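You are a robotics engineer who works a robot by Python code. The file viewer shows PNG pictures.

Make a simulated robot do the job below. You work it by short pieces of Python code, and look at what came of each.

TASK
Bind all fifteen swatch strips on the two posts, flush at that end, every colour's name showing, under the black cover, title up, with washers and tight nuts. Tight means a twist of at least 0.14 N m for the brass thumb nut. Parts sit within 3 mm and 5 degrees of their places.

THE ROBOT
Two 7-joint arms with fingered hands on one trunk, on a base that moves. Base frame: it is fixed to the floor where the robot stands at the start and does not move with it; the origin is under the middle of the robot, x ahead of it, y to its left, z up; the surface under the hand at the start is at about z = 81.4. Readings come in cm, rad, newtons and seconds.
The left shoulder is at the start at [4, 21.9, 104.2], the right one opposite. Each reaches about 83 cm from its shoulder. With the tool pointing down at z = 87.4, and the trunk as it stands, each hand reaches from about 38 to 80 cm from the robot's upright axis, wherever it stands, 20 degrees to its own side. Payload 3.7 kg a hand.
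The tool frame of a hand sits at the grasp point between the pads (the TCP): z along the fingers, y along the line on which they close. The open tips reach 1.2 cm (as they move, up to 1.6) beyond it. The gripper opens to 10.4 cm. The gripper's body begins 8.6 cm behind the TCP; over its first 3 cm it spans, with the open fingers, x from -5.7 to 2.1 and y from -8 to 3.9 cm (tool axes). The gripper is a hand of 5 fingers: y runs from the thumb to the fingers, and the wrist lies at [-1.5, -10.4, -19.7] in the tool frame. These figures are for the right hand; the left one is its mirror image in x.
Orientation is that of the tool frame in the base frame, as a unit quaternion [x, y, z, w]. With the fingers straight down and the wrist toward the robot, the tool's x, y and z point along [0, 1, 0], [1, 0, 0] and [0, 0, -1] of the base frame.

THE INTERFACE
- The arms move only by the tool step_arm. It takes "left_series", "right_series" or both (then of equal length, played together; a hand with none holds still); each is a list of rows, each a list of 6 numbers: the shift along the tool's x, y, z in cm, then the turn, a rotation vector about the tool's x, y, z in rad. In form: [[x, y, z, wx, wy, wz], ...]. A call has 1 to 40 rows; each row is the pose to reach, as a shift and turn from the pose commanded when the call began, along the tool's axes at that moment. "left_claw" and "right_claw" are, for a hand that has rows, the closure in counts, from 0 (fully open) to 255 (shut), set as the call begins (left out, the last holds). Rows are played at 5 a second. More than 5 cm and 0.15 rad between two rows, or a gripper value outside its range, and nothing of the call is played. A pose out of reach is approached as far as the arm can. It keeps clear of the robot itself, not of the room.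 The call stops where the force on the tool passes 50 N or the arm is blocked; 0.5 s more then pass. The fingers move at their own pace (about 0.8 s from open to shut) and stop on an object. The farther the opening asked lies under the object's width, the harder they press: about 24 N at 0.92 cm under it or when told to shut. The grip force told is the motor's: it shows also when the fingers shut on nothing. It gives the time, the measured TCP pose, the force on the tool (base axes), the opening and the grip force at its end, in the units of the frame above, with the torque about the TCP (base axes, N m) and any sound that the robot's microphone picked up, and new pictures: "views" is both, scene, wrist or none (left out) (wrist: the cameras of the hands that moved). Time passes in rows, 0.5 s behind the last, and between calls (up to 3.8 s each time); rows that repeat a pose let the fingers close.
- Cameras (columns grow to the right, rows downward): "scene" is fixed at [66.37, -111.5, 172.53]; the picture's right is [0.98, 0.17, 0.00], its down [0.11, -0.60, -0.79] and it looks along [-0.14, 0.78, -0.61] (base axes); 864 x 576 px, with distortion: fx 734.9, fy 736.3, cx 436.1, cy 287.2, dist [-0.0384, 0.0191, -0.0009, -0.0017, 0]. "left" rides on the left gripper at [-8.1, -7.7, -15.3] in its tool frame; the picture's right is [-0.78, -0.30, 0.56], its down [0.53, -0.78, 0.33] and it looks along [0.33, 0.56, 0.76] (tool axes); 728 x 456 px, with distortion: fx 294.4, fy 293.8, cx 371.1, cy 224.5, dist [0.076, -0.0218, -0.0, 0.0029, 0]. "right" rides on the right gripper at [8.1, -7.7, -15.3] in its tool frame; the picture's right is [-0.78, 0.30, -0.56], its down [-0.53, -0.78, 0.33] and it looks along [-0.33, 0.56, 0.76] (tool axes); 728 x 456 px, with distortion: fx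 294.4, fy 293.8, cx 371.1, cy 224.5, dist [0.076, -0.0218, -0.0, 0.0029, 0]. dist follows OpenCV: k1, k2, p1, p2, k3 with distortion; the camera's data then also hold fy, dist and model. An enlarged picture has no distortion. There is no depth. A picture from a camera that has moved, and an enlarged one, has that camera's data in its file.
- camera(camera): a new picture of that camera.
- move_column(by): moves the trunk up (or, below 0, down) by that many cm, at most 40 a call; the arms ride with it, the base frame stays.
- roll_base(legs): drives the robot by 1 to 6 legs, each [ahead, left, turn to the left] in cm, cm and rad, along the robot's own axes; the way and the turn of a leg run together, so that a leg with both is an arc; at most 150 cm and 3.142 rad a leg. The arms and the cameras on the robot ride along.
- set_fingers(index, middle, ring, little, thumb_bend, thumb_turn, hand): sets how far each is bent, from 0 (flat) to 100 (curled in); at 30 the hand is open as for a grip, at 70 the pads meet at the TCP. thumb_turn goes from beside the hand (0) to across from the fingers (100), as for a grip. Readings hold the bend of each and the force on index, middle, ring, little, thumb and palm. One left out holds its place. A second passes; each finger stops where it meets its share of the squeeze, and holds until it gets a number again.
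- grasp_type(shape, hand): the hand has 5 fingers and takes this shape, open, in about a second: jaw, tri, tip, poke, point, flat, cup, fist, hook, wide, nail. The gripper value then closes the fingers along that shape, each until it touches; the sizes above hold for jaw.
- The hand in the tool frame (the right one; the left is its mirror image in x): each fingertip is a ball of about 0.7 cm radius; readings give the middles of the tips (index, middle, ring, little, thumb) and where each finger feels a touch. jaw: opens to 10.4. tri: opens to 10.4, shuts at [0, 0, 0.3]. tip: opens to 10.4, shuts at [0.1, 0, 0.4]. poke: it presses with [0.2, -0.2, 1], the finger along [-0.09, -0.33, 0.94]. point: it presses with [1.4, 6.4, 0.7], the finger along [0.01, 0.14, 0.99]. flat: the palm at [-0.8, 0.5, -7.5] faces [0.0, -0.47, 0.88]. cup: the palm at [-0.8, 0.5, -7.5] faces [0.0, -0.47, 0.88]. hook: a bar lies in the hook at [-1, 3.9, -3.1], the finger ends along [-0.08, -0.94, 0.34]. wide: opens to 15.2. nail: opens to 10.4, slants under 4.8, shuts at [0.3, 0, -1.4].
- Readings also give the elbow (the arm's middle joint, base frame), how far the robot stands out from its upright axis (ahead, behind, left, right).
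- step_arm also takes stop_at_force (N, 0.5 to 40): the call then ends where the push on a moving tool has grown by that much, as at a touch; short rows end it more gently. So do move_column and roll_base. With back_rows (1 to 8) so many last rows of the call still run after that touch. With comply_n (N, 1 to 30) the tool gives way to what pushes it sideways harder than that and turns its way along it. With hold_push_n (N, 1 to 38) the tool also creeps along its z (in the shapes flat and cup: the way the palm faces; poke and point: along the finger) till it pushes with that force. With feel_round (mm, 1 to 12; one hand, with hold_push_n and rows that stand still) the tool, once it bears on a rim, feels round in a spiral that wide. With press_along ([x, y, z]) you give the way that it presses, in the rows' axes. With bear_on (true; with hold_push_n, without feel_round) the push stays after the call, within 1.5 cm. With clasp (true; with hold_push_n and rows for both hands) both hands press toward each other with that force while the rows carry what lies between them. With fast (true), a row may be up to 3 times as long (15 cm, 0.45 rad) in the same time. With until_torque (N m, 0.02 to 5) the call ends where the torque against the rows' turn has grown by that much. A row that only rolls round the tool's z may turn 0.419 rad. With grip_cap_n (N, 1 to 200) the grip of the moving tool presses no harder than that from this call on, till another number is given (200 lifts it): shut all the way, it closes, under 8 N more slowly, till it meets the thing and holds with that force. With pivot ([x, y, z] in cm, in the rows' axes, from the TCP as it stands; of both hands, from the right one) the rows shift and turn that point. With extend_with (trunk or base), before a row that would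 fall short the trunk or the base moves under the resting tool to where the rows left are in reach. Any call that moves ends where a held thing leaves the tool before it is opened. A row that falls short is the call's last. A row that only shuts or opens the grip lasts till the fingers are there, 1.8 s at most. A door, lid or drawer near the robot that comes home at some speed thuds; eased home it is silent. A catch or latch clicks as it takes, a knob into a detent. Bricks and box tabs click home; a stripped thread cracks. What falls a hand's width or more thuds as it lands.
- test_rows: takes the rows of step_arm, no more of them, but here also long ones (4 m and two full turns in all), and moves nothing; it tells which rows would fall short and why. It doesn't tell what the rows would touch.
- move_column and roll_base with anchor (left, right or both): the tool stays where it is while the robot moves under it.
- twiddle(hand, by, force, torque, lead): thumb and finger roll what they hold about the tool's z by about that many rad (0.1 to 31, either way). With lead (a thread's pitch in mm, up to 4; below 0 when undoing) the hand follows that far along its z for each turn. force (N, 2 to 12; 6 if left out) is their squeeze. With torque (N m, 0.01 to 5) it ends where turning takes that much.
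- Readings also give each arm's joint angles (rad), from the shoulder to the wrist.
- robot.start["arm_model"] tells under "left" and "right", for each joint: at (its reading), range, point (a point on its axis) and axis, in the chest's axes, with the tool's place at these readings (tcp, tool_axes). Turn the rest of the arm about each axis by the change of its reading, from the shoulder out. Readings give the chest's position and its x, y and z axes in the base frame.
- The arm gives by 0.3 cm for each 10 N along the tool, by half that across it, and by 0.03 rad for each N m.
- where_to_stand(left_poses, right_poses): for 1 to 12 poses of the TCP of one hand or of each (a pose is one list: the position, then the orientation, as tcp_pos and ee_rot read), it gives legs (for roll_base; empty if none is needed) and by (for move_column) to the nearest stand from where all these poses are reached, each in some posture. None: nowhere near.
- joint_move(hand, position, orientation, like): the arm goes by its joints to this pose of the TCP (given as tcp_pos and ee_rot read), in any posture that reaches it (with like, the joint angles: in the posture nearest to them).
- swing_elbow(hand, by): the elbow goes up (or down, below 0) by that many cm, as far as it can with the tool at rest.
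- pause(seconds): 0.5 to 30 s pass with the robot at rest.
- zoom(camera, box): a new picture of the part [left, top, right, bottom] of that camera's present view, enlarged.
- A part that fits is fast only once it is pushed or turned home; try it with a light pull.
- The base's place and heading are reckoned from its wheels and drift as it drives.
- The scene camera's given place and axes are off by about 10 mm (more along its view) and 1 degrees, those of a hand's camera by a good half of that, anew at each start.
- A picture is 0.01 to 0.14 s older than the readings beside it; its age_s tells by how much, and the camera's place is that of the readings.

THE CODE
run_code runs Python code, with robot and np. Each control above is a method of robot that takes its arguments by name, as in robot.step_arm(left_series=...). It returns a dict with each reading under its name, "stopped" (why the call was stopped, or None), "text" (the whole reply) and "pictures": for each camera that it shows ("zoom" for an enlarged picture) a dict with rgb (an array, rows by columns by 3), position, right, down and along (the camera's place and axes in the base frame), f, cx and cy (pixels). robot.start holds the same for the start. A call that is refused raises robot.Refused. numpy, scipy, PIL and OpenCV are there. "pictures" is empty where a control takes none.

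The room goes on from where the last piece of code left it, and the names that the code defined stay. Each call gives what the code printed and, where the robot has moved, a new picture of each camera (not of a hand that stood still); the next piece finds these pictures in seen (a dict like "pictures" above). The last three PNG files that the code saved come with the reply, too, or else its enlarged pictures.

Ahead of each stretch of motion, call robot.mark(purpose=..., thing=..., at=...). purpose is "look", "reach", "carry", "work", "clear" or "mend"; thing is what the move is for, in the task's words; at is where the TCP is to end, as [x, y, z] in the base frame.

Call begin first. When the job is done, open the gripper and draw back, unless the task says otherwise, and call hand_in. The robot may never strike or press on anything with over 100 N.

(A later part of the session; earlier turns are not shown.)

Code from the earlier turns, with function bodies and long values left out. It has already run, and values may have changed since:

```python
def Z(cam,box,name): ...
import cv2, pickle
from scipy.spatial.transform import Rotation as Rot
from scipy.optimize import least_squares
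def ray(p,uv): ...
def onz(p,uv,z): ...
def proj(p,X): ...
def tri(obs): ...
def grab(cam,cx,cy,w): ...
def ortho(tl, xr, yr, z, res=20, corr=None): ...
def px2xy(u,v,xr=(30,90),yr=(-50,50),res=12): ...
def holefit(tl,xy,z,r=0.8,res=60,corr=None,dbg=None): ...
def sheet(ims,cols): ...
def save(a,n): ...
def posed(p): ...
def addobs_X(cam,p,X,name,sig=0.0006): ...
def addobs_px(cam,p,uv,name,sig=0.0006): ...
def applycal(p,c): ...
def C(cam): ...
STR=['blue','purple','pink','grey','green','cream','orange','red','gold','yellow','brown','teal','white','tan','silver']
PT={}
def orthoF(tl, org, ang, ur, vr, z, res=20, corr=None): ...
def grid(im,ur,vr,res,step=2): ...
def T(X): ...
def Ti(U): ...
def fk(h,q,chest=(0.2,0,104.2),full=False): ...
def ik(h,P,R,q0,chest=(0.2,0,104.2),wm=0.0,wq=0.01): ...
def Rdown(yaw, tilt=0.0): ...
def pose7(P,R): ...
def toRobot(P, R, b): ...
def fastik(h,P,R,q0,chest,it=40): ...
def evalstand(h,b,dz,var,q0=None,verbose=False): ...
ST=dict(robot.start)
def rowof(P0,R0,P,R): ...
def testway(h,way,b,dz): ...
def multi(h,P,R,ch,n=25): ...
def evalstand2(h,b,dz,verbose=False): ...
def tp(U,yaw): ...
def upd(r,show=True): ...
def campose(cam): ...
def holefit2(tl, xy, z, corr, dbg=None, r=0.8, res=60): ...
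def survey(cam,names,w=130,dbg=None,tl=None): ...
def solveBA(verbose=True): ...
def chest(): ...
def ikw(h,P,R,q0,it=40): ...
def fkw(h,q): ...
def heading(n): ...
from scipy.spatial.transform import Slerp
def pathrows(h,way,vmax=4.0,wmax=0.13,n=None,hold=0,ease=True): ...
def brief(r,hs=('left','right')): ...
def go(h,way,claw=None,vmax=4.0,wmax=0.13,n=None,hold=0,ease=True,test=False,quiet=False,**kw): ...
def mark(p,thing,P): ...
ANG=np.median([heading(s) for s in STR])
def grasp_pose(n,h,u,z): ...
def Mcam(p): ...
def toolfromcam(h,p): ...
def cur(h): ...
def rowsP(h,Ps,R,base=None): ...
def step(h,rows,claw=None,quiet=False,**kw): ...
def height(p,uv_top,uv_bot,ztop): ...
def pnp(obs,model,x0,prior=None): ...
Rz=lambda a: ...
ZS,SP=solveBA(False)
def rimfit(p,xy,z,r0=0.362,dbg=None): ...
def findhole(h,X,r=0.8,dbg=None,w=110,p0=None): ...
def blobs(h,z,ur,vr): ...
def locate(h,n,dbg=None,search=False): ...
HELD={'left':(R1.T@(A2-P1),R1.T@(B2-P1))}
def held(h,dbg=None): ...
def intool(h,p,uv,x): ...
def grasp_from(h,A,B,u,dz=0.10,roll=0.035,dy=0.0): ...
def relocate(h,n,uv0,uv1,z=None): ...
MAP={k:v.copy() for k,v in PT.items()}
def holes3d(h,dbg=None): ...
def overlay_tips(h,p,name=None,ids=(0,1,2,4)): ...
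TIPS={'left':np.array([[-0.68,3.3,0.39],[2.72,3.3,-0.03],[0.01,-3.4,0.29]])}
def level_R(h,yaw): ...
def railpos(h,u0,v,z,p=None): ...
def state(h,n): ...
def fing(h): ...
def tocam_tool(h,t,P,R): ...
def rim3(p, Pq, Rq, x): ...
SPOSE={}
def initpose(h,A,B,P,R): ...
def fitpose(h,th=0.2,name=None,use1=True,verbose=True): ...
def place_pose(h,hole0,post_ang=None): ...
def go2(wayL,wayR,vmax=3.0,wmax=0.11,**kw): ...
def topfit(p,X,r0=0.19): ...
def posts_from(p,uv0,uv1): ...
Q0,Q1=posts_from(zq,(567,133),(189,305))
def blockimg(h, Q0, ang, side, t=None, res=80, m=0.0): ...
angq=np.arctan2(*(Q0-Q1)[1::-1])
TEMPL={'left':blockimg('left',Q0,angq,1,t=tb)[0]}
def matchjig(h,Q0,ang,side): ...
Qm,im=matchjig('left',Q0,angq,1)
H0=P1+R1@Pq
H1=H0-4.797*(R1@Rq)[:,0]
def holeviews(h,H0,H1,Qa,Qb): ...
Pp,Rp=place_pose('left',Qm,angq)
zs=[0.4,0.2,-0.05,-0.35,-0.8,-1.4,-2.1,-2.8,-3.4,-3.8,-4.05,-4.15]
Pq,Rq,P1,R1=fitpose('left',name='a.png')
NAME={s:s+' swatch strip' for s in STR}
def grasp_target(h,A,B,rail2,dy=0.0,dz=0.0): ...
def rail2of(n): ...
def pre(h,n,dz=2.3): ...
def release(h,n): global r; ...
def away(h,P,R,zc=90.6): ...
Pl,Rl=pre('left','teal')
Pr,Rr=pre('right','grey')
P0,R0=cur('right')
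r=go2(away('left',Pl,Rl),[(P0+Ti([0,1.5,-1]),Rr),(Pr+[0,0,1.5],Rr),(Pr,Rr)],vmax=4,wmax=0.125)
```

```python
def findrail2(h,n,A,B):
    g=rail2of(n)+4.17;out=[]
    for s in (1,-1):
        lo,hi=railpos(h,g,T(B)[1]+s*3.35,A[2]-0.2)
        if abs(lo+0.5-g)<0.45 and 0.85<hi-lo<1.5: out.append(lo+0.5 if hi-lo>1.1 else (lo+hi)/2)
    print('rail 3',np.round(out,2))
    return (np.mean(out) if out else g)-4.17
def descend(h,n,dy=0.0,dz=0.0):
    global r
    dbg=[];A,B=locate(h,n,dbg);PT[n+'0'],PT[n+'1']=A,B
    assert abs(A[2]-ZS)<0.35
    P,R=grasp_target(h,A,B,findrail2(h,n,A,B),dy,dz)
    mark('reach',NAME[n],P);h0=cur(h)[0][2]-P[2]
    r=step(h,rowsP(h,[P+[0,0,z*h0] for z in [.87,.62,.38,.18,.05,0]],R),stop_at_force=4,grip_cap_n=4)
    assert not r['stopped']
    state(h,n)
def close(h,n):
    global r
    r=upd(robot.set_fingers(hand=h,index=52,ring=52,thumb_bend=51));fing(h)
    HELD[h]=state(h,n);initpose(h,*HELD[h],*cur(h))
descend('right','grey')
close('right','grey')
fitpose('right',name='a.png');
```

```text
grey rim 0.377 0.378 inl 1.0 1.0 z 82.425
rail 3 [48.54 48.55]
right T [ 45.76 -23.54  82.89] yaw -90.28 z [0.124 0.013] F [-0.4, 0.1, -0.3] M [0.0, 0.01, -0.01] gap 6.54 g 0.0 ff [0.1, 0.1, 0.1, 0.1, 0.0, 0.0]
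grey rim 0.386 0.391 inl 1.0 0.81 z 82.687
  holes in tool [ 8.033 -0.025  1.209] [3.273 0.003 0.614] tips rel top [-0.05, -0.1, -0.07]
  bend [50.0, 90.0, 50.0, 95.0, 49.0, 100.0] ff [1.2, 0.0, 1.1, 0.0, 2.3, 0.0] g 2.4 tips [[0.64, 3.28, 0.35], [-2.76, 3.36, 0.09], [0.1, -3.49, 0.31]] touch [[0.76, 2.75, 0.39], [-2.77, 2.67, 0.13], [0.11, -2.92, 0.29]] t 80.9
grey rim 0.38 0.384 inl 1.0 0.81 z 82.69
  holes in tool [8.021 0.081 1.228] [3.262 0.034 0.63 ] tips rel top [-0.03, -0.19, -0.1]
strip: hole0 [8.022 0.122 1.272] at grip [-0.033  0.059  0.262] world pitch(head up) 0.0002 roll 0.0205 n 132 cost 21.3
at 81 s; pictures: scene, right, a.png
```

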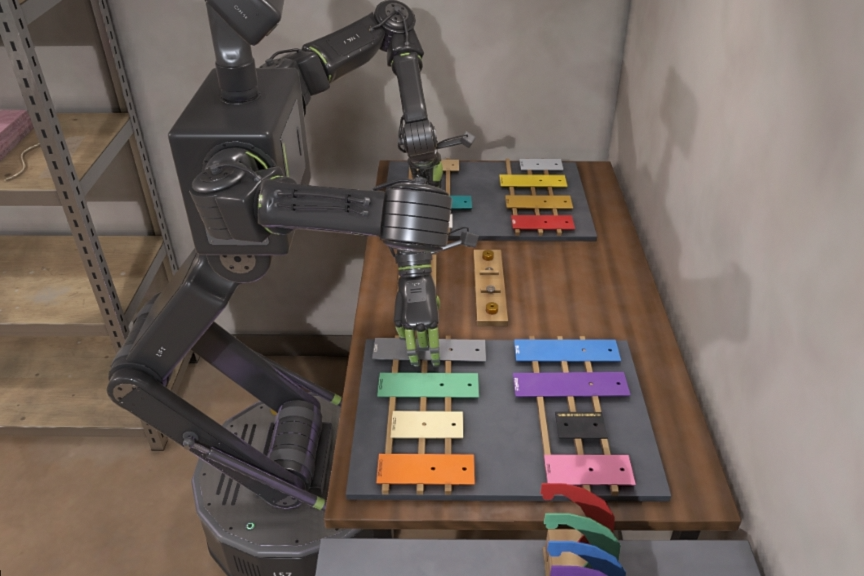

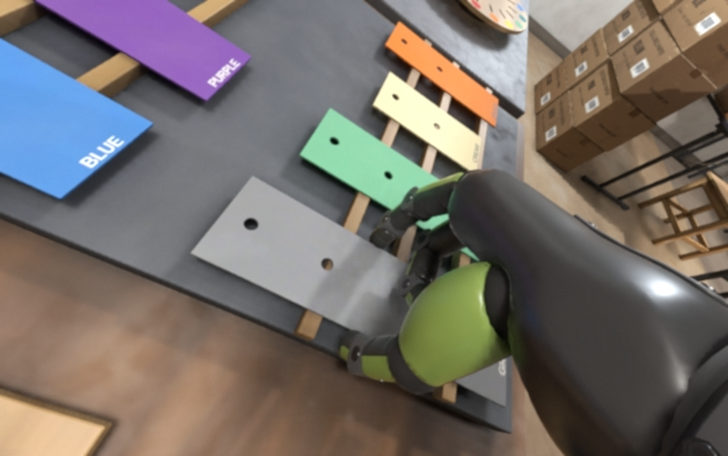

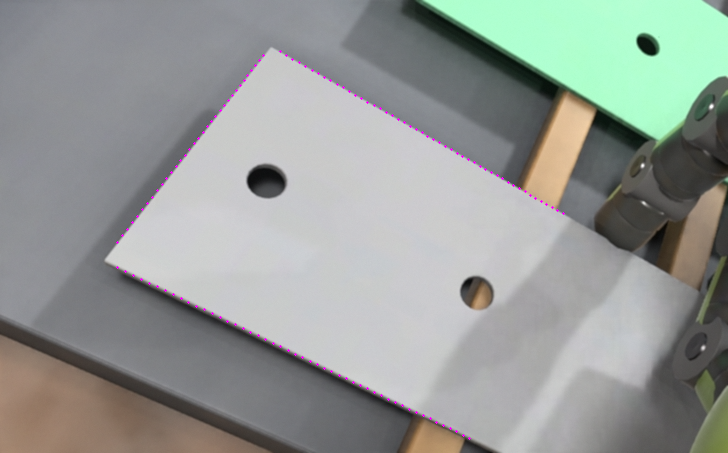

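```python
def track(h,use1=True,verbose=True):
    """update the held strip's pose from the holes alone"""
    Pq0,Rq0=SPOSE[h];p0=campose(h);P,R=toolfromcam(h,p0);q0=tocam_tool(h,C(h)(p0),P,R);hol=[]
    for x in ([0,-4.797] if use1 else [0]):
        z=tocam_tool(h,C(h)(grab(h,*proj(q0,Pq0+Rq0@np.array([x,0,0])),110)),P,R);uv,rad,inl=rim3(z,Pq0,Rq0,x)
        if inl>0.55 and abs(rad-0.378)<0.025: hol.append((z,uv,x))
        else: print('weak hole',x,round(inl,2),round(rad,3))
    g=Rq0.T@(-Pq0);g[1:]=0
    def un(x):
        Rm=Rq0@Rot.from_rotvec([0,x[3],x[4]]).as_matrix();return Pq0+Rq0@g+x[:3]-Rm@g,Rm
    def f(x):
        a,Rm=un(x);r=[(proj(z,a+Rm@np.array([xx,0,0]))-uv)/z['f']*17/0.006 for z,uv,xx in hol]
        return np.concatenate(r+[x/np.array([.1,.06,.04,.01,.02])])
    s=least_squares(f,np.zeros(5));SPOSE[h]=un(s.x)
    if verbose: print('track: change',s.x.round(3),'cost %.1f'%s.cost,'holes',len(hol))
    return (*SPOSE[h],P,R,s.x,len(hol))
initpose('right',*HELD['right'],*cur('right'))
P0,R0=cur('right')
mark('carry',NAME['grey'],P0+[0,0,1.8])
r=step('right',rowsP('right',[P0+[0,0,z] for z in [0.3,0.9,1.8]],R0,(P0,R0)));fing('right')
track('right');
```

```text
right T [ 45.72 -23.46  84.51] yaw -89.89 z [0.124 0.014] F [0.1, -0.3, 0.2] M [0.05, 0.01, 0.0] gap 5.29 g 2.9 ff [1.8, 0.0, 1.8, 0.1, 3.5, 0.1]
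  bend [50.0, 90.0, 51.0, 95.0, 51.0, 100.0] ff [1.8, 0.0, 1.8, 0.1, 3.5, 0.1] g 2.9 tips [[0.64, 3.28, 0.35], [-2.71, 3.15, 0.05], [0.12, -3.5, 0.38]] touch [[0.57, 2.84, 0.33], [-2.66, 2.73, 0.04], [0.11, -2.96, 0.41]] t 82.0
track: change [ 0.007 -0.013  0.018  0.004 -0.003] cost 0.3 holes 2
at 82 s; pictures: scene, right, 489_zoom.png, 490_zoom.png
```

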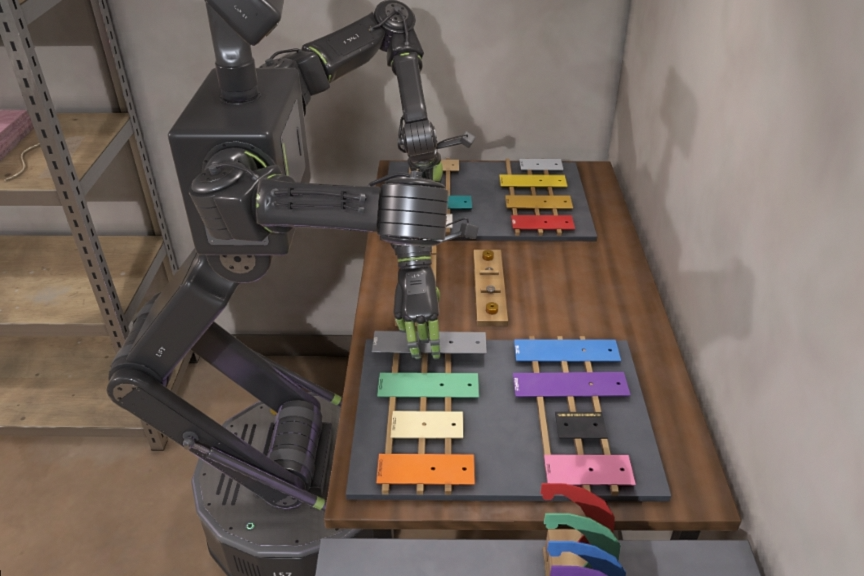

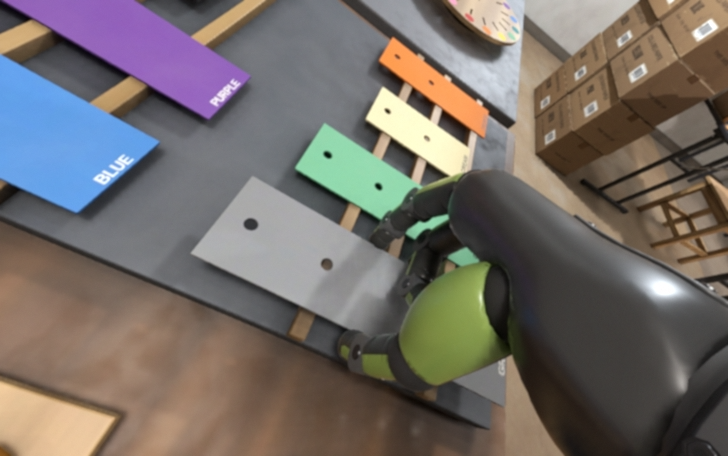

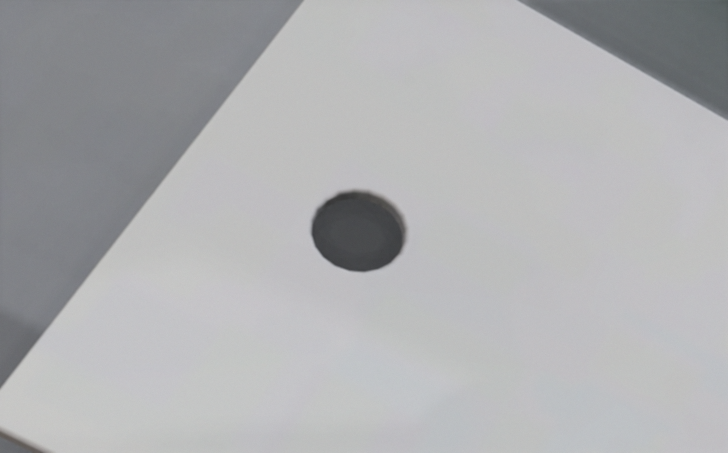

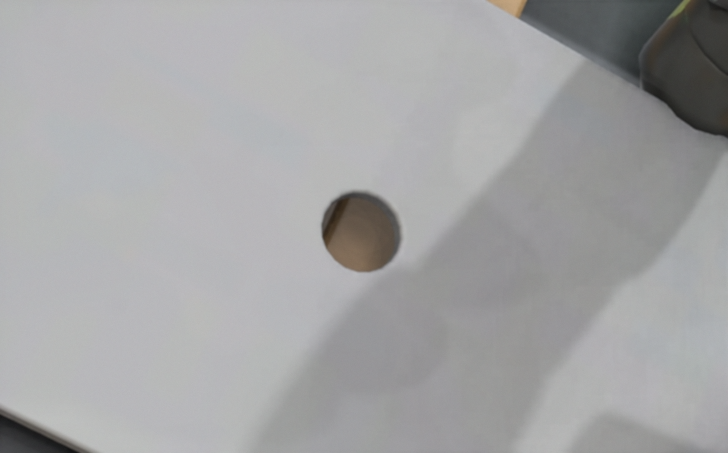

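```python
TEMPL['right']=TEMPL['left'][:,::-1].copy()
SIDE={'left':1,'right':-1}
QM={'left':Qm.copy(),'right':PT['post0']+[0,0,0.02]};PANG=ANG+np.pi/2
def carryway(h,Pp,Rp,zc=90.0):
    P0,R0=cur(h);sl=Slerp([0,1],Rot.from_matrix([R0,Rp]));a=np.r_[P0[:2],zc];b_=np.r_[Pp[:2],zc]
    w=[(np.r_[P0[:2],84.6],R0)] if P0[2]<84 else []
    return w+[(a+(b_-a)*0.06-[0,0,2.2],sl(0.04).as_matrix()),(a+(b_-a)*0.45+[0,0,0.3],sl(0.5).as_matrix()),(a+(b_-a)*0.9,sl(0.95).as_matrix()),(Pp+[0,0,1.0],Rp),(Pp,Rp)]
def carry(h,n,hover=0.6):
    global r
    Pp,Rp=place_pose(h,QM[h]+[0,0,hover],PANG)
    mark('carry',NAME[n],Pp)
    r=go(h,carryway(h,Pp,Rp),vmax=3.4,wmax=0.115,test=True);fing(h)
    assert not r['stopped']
def check(h,use1=True,name='b.png'):
    Pq,Rq,P1,R1,ch,nh=track(h,use1)
    Qm,im=matchjig(h,QM[h],PANG,SIDE[h]);Q1=Qm-4.797*np.array([np.cos(PANG),np.sin(PANG),0])
    H0=P1+R1@Pq;H1=H0-4.797*(R1@Rq)[:,0];print('hole0-post',T(H0-Qm),'hole1-post',T(H1-Q1))
    save(sheet(holeviews(h,H0,H1,Qm,Q1)+[im],3),name)
    return Qm,H0-Qm,ch,nh
carry('right','grey')
Qm,e,ch,nh=check('right')
```

```text
right T [42.22 -0.65 88.01] yaw 0.48 z [-0.016  0.128] F [-0.1, 0.3, -0.1] M [0.06, 0.03, 0.0] gap 5.29 g 3.2 ff [1.8, 0.0, 1.8, 0.1, 3.3, 0.0]
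  bend [50.0, 90.0, 51.0, 95.0, 51.0, 100.0] ff [1.8, 0.0, 1.8, 0.1, 3.3, 0.0] g 3.2 tips [[0.64, 3.28, 0.35], [-2.71, 3.15, 0.05], [0.12, -3.5, 0.38]] touch [[0.63, 2.74, 0.45], [-2.66, 2.69, 0.16], [0.04, -2.78, 0.4]] t 85.9
track: change [-0.     0.006  0.008  0.003 -0.003] cost 0.1 holes 2
jig match 0.72 shift [-0.05  0.15  0.  ]
hole0-post [ 0.121 -0.169  0.81 ] hole1-post [ 0.085 -0.169  0.821]
at 86 s; pictures: scene, right, b.png
```

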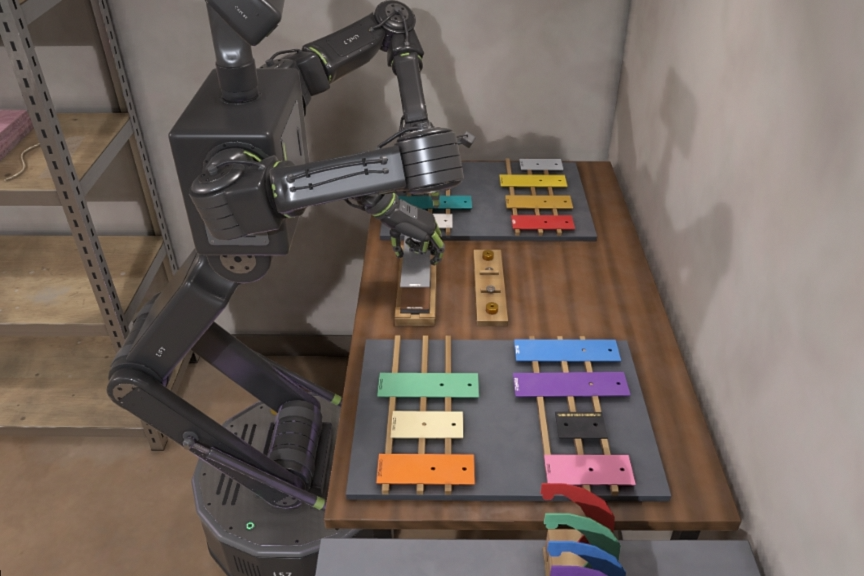

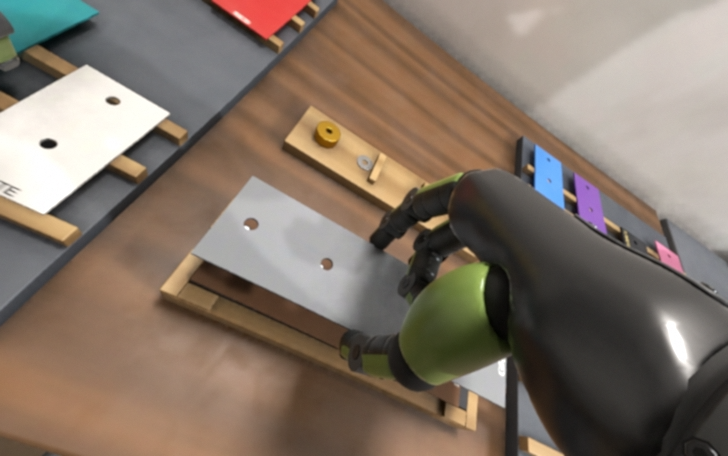

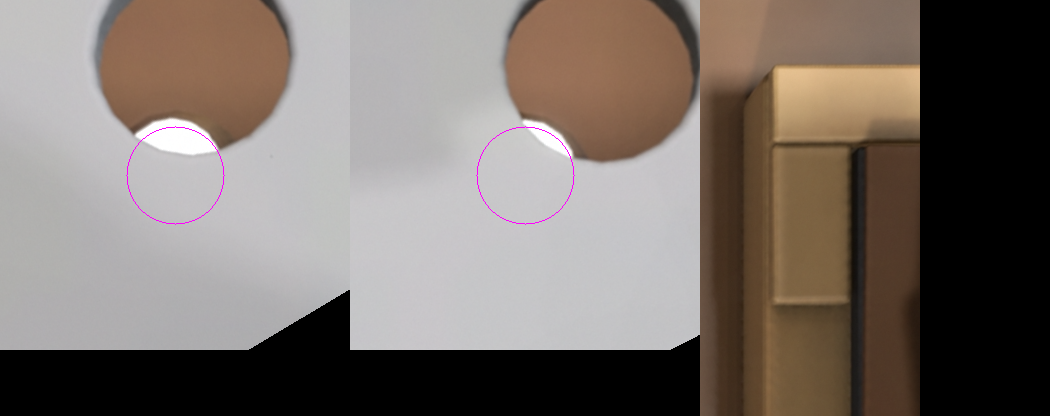

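```python
COUNT=1
def insert(h,n,Qm,e,hover=0.6,th=0.2):
    global r
    d=0.55*(e[2]-hover);Q=Qm+[0,0,d]+Ti([SIDE[h]*0.19*d,0,0])
    Pp,Rp=place_pose(h,Q,PANG);z0=e[2]-d
    zend=-4.47+0.2*COUNT+th+0.2
    zs=[max(z0-0.1,0.45),0.3,0.05,-0.25]
    rem=zs[-1]-zend;k=max(2,int(np.ceil(rem/0.62)));s=np.arange(1,k+1)/k
    zs+=list(zs[-1]-rem*(s+0.12*np.sin(np.pi*s)))
    mark('carry',NAME[n],Pp+[0,0,zend])
    r=step(h,rowsP(h,[Pp+[0,0,z] for z in zs],Rp),stop_at_force=4);fing(h)
    Pq,Rq=SPOSE[h];P1,R1=cur(h);q=C(h)(campose(h))
    t=grab(h,*proj(q,P1+R1@(Pq+Rq@np.array([-2,0,0]))),260);save(t['rgb'],'a.png')
insert('right','grey',Qm,e)
```

```text
right T [42.12 -0.36 83.21] yaw 1.07 z [-0.019  0.136] F [0.8, 1.1, -0.4] M [-0.01, 0.0, 0.04] gap 5.27 g 2.5 ff [1.8, 0.0, 1.7, 0.0, 3.3, 0.0]
  bend [50.0, 90.0, 51.0, 95.0, 52.0, 100.0] ff [1.8, 0.0, 1.7, 0.0, 3.3, 0.0] g 2.5 tips [[0.64, 3.28, 0.35], [-2.71, 3.15, 0.05], [0.08, -3.46, 0.34]] touch [[0.55, 2.85, 0.41], [-2.65, 2.7, 0.08], [-0.04, -2.82, 0.36]] t 88.6
at 89 s; pictures: scene, right, a.png
```

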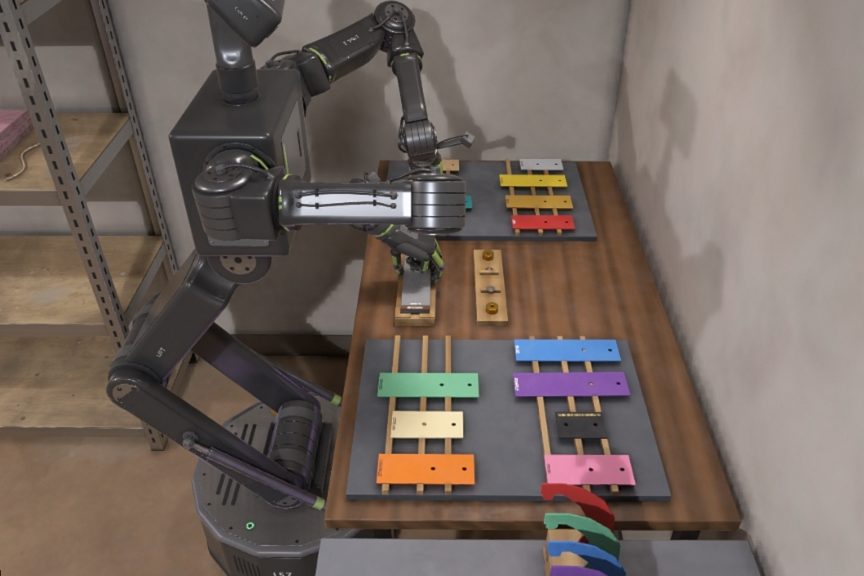

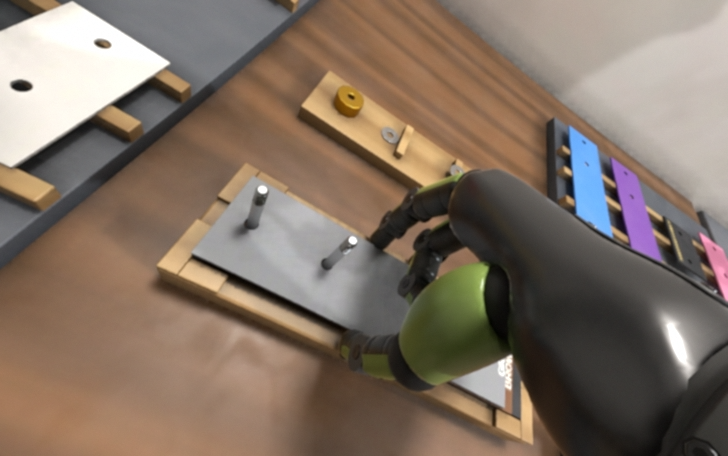

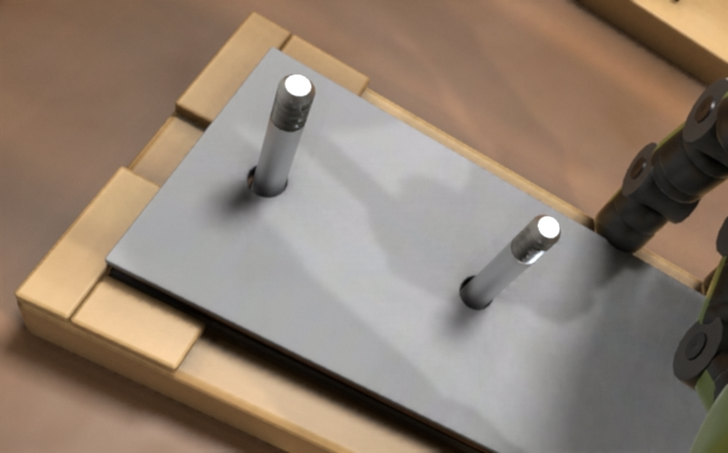

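```python
print(ST['right_joint angles'])
release('right','grey');COUNT=2
Pr,Rr=pre('right','purple');mark('reach',NAME['purple'],Pr)
r=go('right',away('right',Pr,Rr),vmax=4,wmax=0.125,test=True)
descend('right','purple')
close('right','purple')
```

```text
[1.63, 0.108, -2.098, 2.286, -2.475, 1.494, -0.735]
  bend [45.0, 90.0, 45.0, 95.0, 44.0, 100.0] ff [0.1, 0.0, 0.0, 0.0, 0.1, 0.0] g 0.1 tips [[0.61, 3.87, 0.37], [-2.66, 3.88, 0.09], [-0.29, -4.01, 0.32]] touch [] t 89.8
right T [ 70.85 -32.14  85.26] yaw -89.32 z [0.123 0.013] F [-0.4, 0.7, 0.2] M [0.02, -0.01, 0.01] gap 6.5 g 0.1 ff [0.0, 0.0, 0.0, 0.0, 0.1, 0.1]
purple rim 0.38 0.382 inl 1.0 0.86 z 82.507
rail 3 [73.44 73.44]
right T [ 70.63 -32.3   82.76] yaw -89.77 z [0.12 0.02] F [0.2, -0.3, 0.1] M [0.01, -0.03, -0.02] gap 6.5 g 0.0 ff [0.0, 0.0, 0.0, 0.1, 0.1, 0.1]
purple rim 0.381 0.382 inl 1.0 0.89 z 82.519
  holes in tool [ 7.199 -0.133  1.126] [ 2.438 -0.07   0.541] tips rel top [-0.05, -0.11, -0.11]
  bend [49.0, 90.0, 49.0, 95.0, 51.0, 100.0] ff [1.7, 0.0, 1.0, 0.0, 2.6, 0.0] g 2.2 tips [[0.75, 3.42, 0.4], [-2.78, 3.4, -0.02], [-0.16, -3.42, 0.34]] touch [[0.72, 2.88, 0.38], [-2.86, 2.85, 0.02], [-0.23, -2.77, 0.28]] t 96.8
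purple rim 0.381 0.381 inl 1.0 0.9 z 82.515
  holes in tool [7.175 0.086 1.107] [2.414 0.1   0.522] tips rel top [-0.08, -0.1, -0.13]
at 97 s; pictures: scene, right, 533_zoom.png, 537_zoom.png, 538_zoom.png
```

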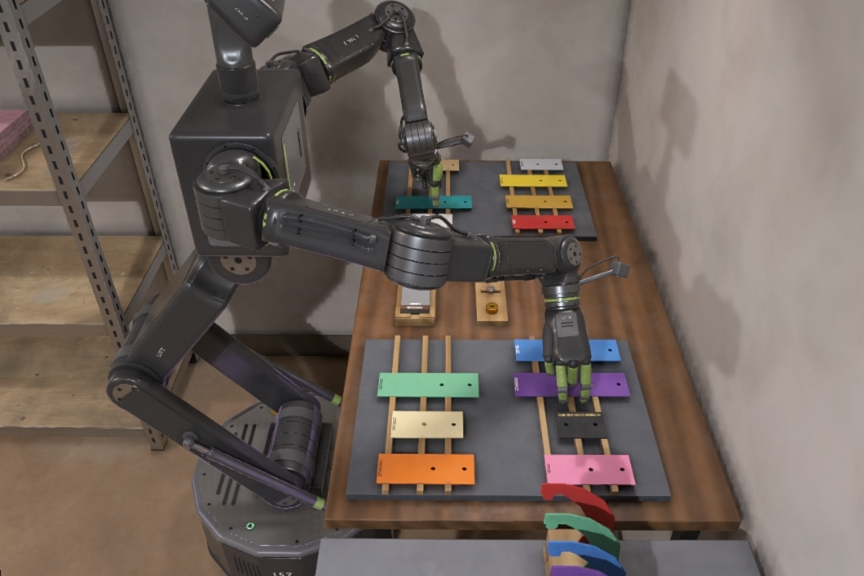

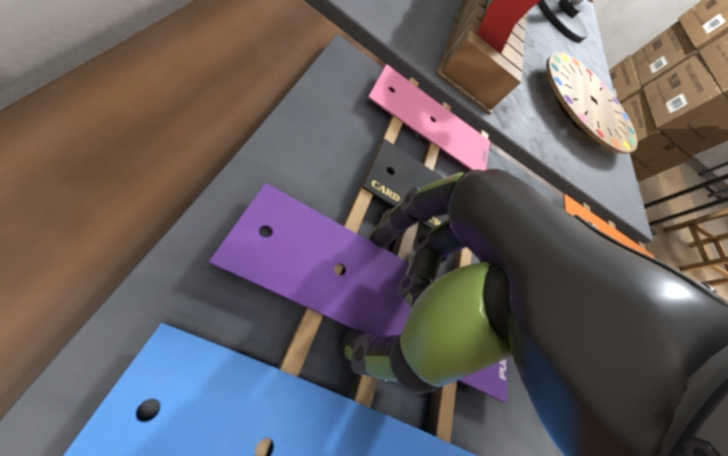

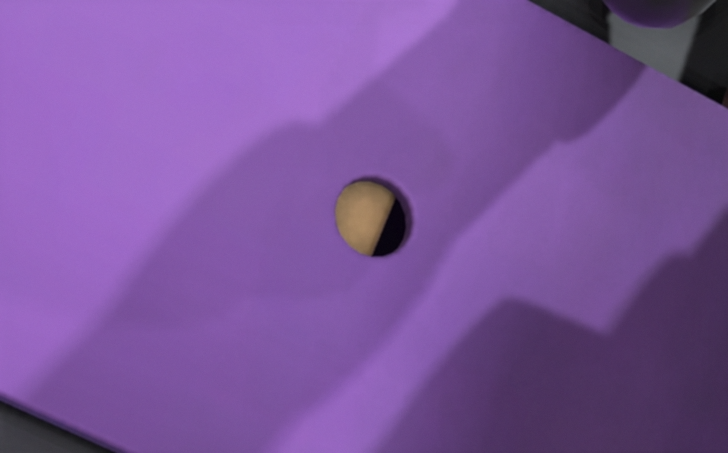

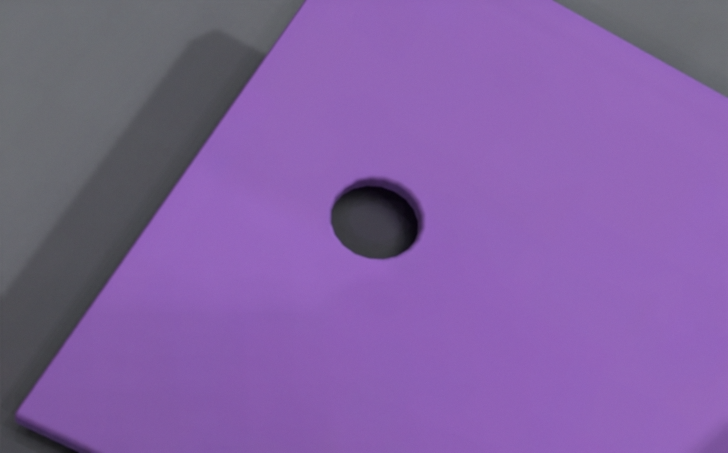

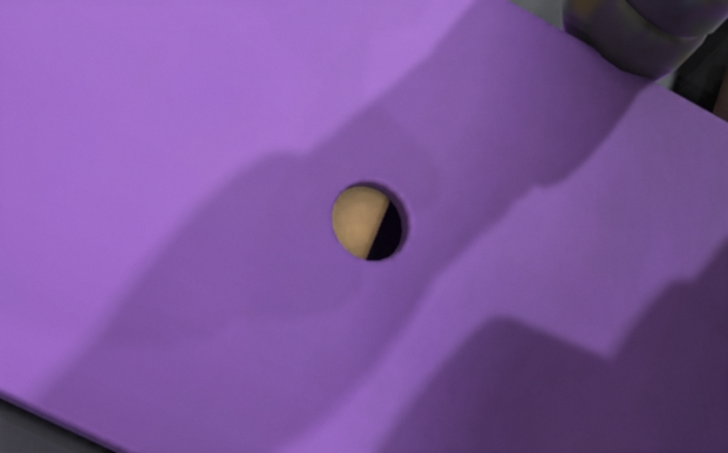

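```python
QM['right']=QM['right']+Ti([-0.05,0.08,0])
carry('right','purple',hover=0.7)
Qm,e,ch,nh=check('right')
```

```text
right T [42.02  0.36 87.95] yaw -0.24 z [-0.022  0.121] F [0.4, -0.5, -0.2] M [-0.03, -0.03, -0.02] gap 5.33 g 2.8 ff [1.6, 0.1, 1.0, 0.0, 2.9, 0.0]
  bend [49.0, 90.0, 49.0, 95.0, 52.0, 100.0] ff [1.6, 0.1, 1.0, 0.0, 2.9, 0.0] g 2.8 tips [[0.72, 3.43, 0.55], [-2.68, 3.45, 0.0], [-0.11, -3.42, 0.3]] touch [[0.69, 2.93, 0.49], [-2.69, 2.88, -0.01], [-0.16, -2.73, 0.32]] t 101.1
track: change [0.05  0.017 0.01  0.003 0.003] cost 0.3 holes 2
jig match 0.75 shift [0.  0.1 0. ]
hole0-post [-0.02  -0.008  0.773] hole1-post [-0.011 -0.008  0.78 ]
at 101 s; pictures: scene, right, b.png
```

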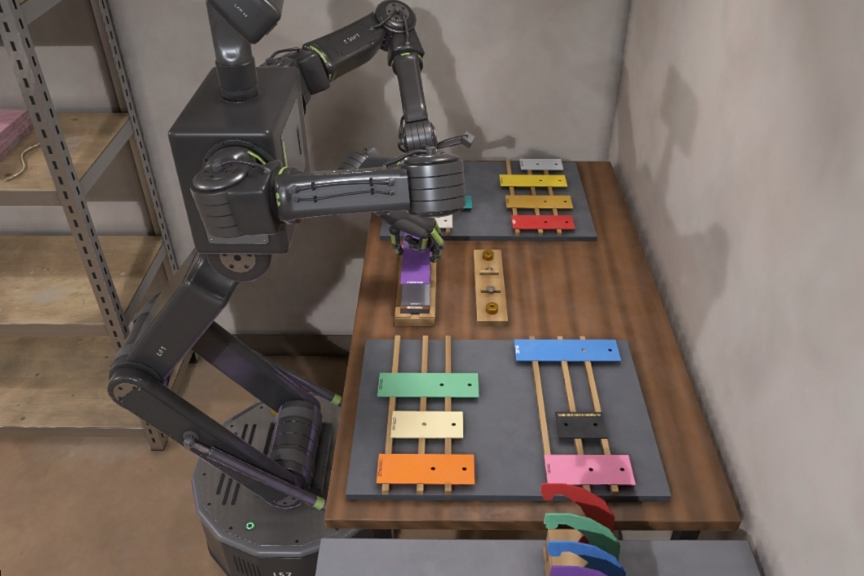

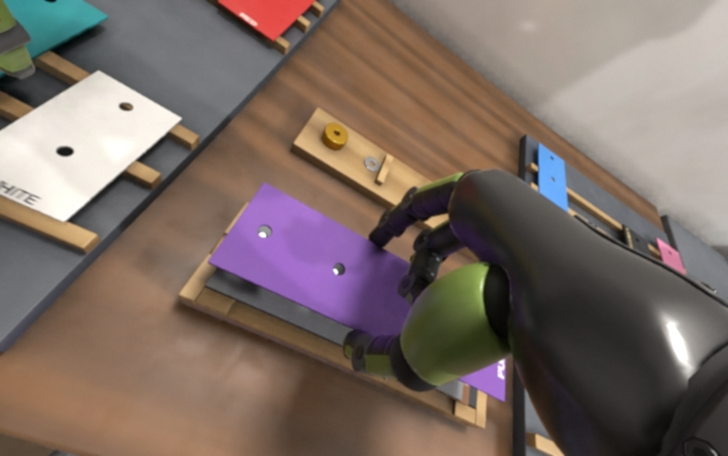

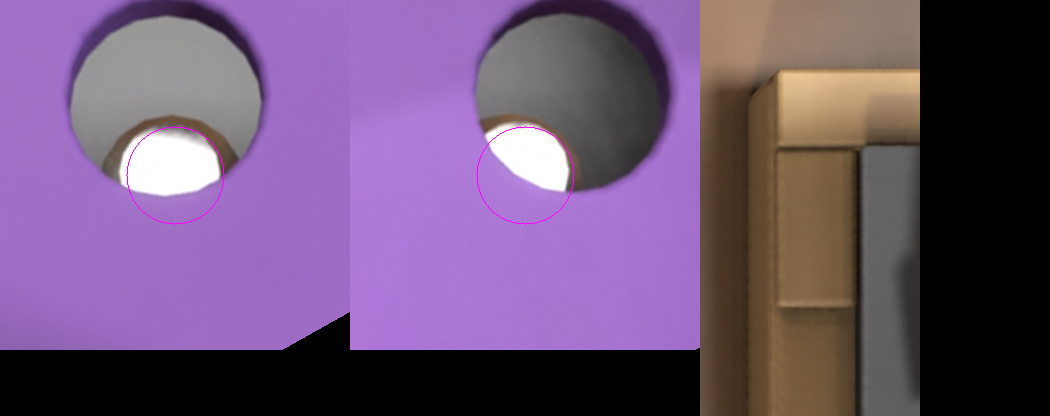

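```python
insert('right','purple',Qm,e,hover=0.7)
```

```text
right T [42.01  0.4  83.26] yaw -0.16 z [-0.013  0.124] F [-0.2, 0.1, -0.4] M [0.02, -0.03, 0.01] gap 5.32 g 3.0 ff [1.7, 0.0, 1.1, 0.0, 2.8, 0.1]
  bend [49.0, 90.0, 49.0, 95.0, 52.0, 100.0] ff [1.7, 0.0, 1.1, 0.0, 2.8, 0.1] g 3.0 tips [[0.72, 3.43, 0.55], [-2.68, 3.45, 0.0], [-0.1, -3.34, 0.36]] touch [[0.7, 2.91, 0.46], [-2.7, 2.84, -0.02], [-0.06, -2.71, 0.32]] t 103.7
at 104 s; pictures: scene, right, a.png
```

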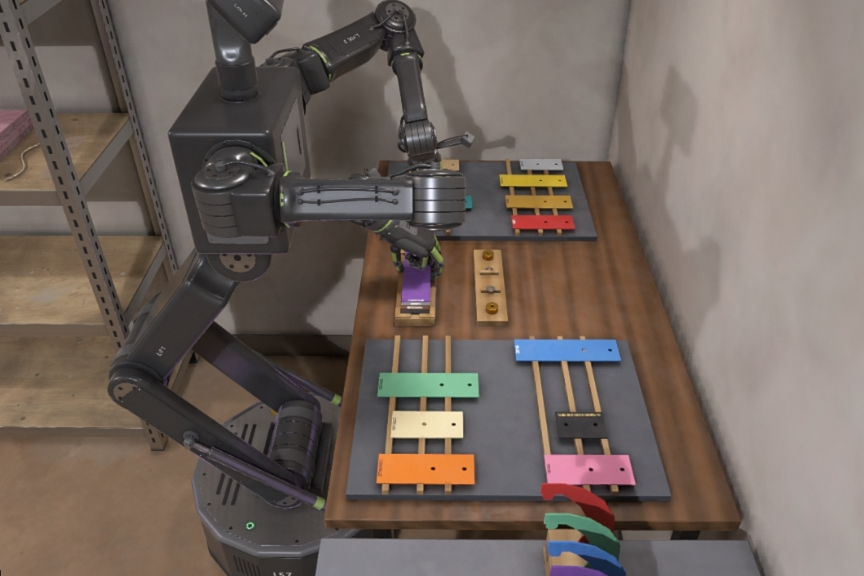

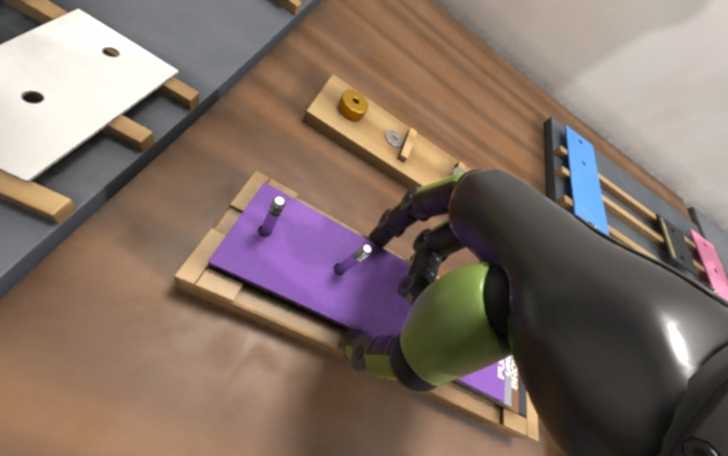

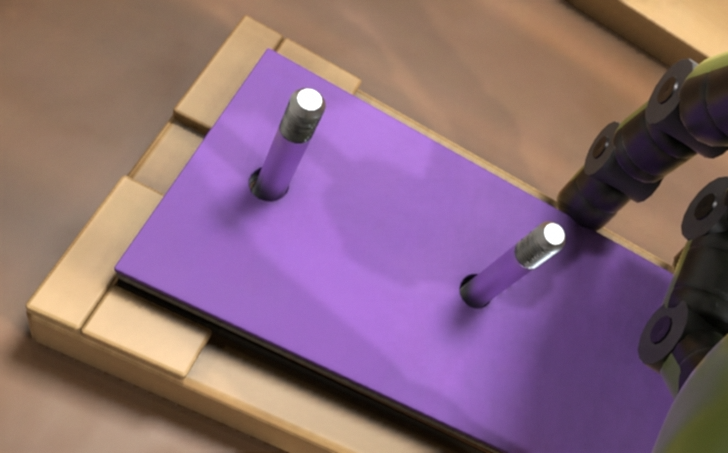

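```python
def gripok(h):
    f=ST[h+'_finger forces'];assert f[0]>0.4 and f[2]>0.4 and f[4]>1.2 and 5.0<ST[h+'_finger_gap']<5.6,(f,ST[h+'_finger_gap'])
def fetch(h,n,move=True,**kw):
    global r,Qm,e,ch,nh
    if move:
        Pr,Rr=pre(h,n);mark('reach',NAME[n],Pr)
        r=go(h,away(h,Pr,Rr),vmax=4,wmax=0.125,test=True)
    descend(h,n,**kw);close(h,n);gripok(h)
    carry(h,n,hover=0.7);gripok(h)
    Qm,e,ch,nh=check(h)
def good(): return nh==2 and np.abs(ch[:3]).max()<0.12 and np.abs(ch[3:]).max()<0.02 and np.abs(e[:2]).max()<0.4 and 0.35<e[2]<1.1
release('right','purple');COUNT=3
fetch('right','blue')
if good(): insert('right','blue',Qm,e,hover=0.7)
```

```text
bend [45.0, 90.0, 45.0, 95.0, 44.0, 100.0] ff [0.0, 0.0, 0.0, 0.0, 0.0, 0.0] g 0.0 tips [[0.59, 3.87, 0.4], [-2.71, 3.99, -0.01], [-0.31, -3.96, 0.32]] touch [] t 104.7
right T [ 70.93 -23.57  85.27] yaw -89.72 z [0.123 0.013] F [-0.8, 0.3, -0.8] M [0.05, -0.03, 0.01] gap 6.62 g 0.1 ff [0.0, 0.1, 0.0, 0.0, 0.1, 0.1]
blue rim 0.382 0.382 inl 1.0 0.82 z 82.585
rail 3 [73.57 73.59]
right T [ 70.77 -23.7   82.74] yaw -90.32 z [0.121 0.019] F [1.2, 0.6, -0.2] M [0.0, -0.02, -0.03] gap 6.63 g 0.3 ff [0.0, 0.0, 0.0, 0.0, 0.6, 0.0]
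blue rim 0.38 0.382 inl 1.0 0.9 z 82.569
  holes in tool [ 7.206 -0.045  1.061] [ 2.445 -0.03   0.473] tips rel top [-0.21, -0.15, -0.19]
  bend [50.0, 90.0, 51.0, 95.0, 48.0, 100.0] ff [1.2, 0.1, 0.7, 0.1, 1.8, 0.0] g 2.0 tips [[0.59, 3.32, 0.52], [-2.65, 3.34, 0.0], [-0.26, -3.46, 0.2]] touch [[0.67, 2.69, 0.32], [-2.65, 2.73, -0.03], [-0.26, -2.89, 0.3]] t 111.8
blue rim 0.381 0.38 inl 1.0 0.92 z 82.572
  holes in tool [7.235 0.035 1.062] [ 2.475 -0.003  0.475] tips rel top [-0.27, -0.15, -0.06]
right T [42.22  0.54 87.87] yaw 0.24 z [-0.026  0.123] F [-0.2, -0.3, -0.5] M [0.03, 0.0, -0.02] gap 5.39 g 2.2 ff [1.3, 0.1, 1.2, 0.0, 2.4, 0.1]
  bend [50.0, 90.0, 52.0, 95.0, 48.0, 100.0] ff [1.3, 0.1, 1.2, 0.0, 2.4, 0.1] g 2.2 tips [[0.47, 3.2, 0.46], [-2.71, 3.16, -0.06], [-0.13, -3.51, 0.28]] touch [[0.6, 2.65, 0.39], [-2.67, 2.62, 0.06], [-0.17, -3.03, 0.36]] t 116.1
track: change [ 0.003 -0.066  0.007 -0.003 -0.014] cost 0.9 holes 2
jig match 0.73 shift [0.112 0.125 0.   ]
hole0-post [-0.008  0.151  0.811] hole1-post [-0.092  0.152  0.78 ]
STOPPED: stopped in row 10 (right hand): the held thing left the tool; the commanded pose is now the measured one
right T [42.18  0.26 83.95] yaw 1.22 z [-0.02   0.115] F [-0.5, 0.3, -0.2] M [-0.01, -0.01, 0.02] gap 5.12 g 0.4 ff [0.1, 0.0, 0.0, 0.0, 0.4, 0.1]
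['stopped in row 10 (right hand): the held thing left the tool; the commanded pose is now the measured one']
  bend [50.0, 90.0, 51.0, 95.0, 51.0, 100.0] ff [0.1, 0.0, 0.0, 0.0, 0.4, 0.1] g 0.4 tips [[0.51, 3.28, 0.48], [-2.65, 3.12, -0.03], [-0.17, -3.26, 0.29]] touch [[-0.2, -2.8, 0.51]] t 118.9
at 119 s; pictures: scene, right, b.png, a.png
```

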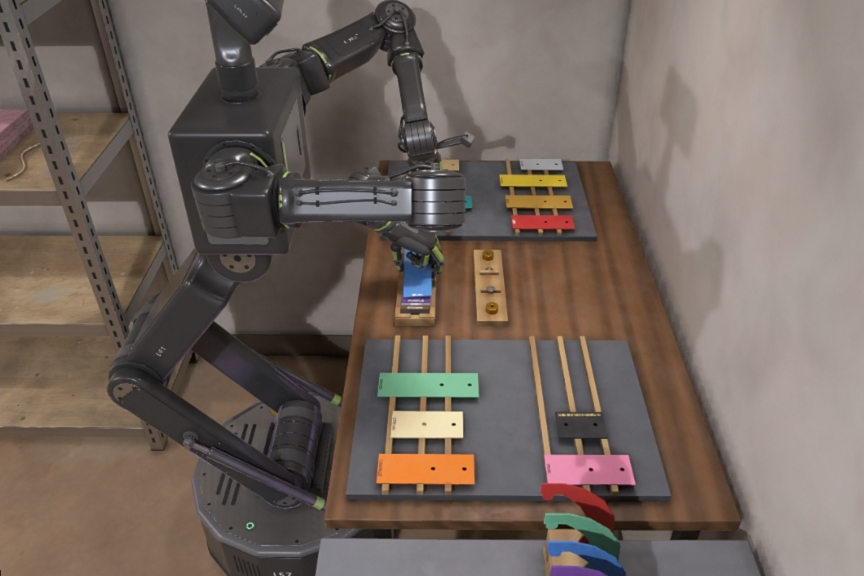

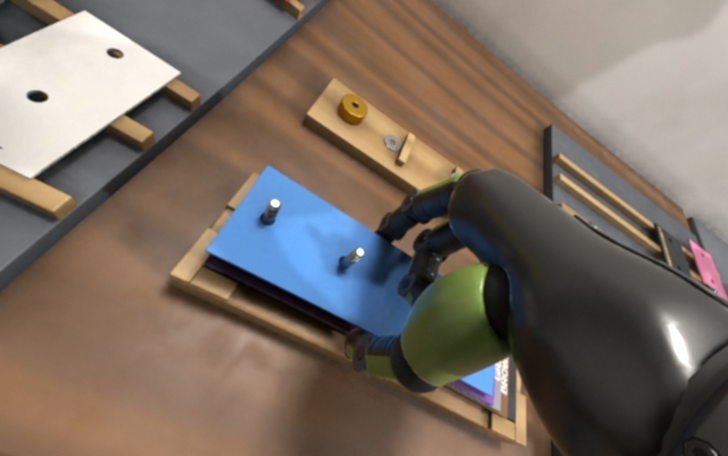

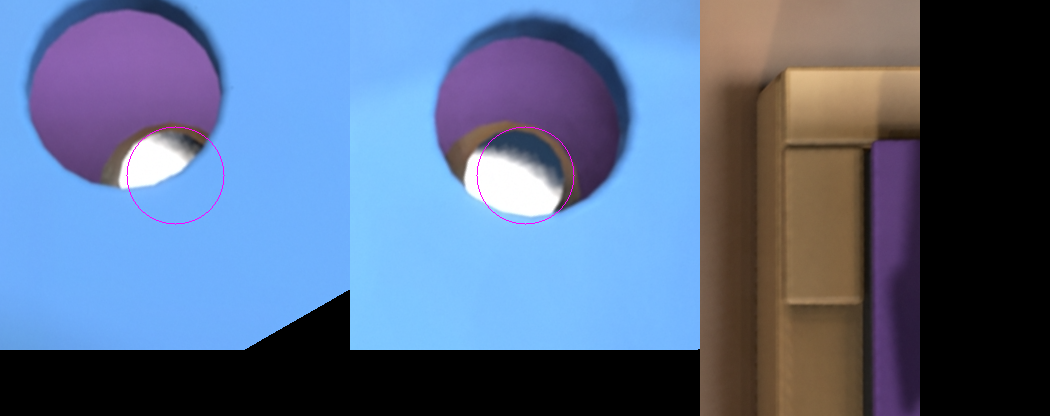

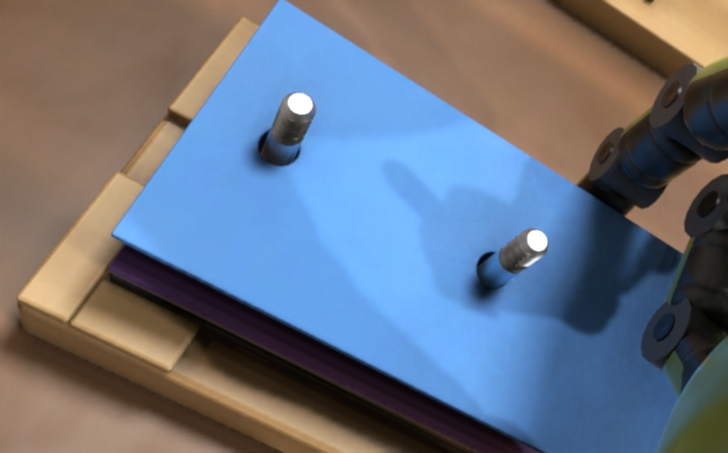

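```python
mark('clear',NAME['blue'],cur('right')[0])
r=upd(robot.set_fingers(hand='right',index=43,ring=43,thumb_bend=44));fing('right')
q=C('right')(campose('right'));save(grab('right',*proj(q,Ti([42.2,4,83.5])),300)['rgb'],'a.png')
save(grab('scene',415,285,90)['rgb'],'b.png')
```

```text
bend [44.0, 90.0, 44.0, 95.0, 42.0, 100.0] ff [0.1, 0.0, 0.0, 0.0, 0.0, 0.1] g 0.0 tips [[0.57, 3.98, 0.57], [-2.75, 4.15, -0.01], [-0.36, -4.24, 0.27]] touch [] t 120.2
at 120 s; pictures: scene, right, a.png, b.png
```

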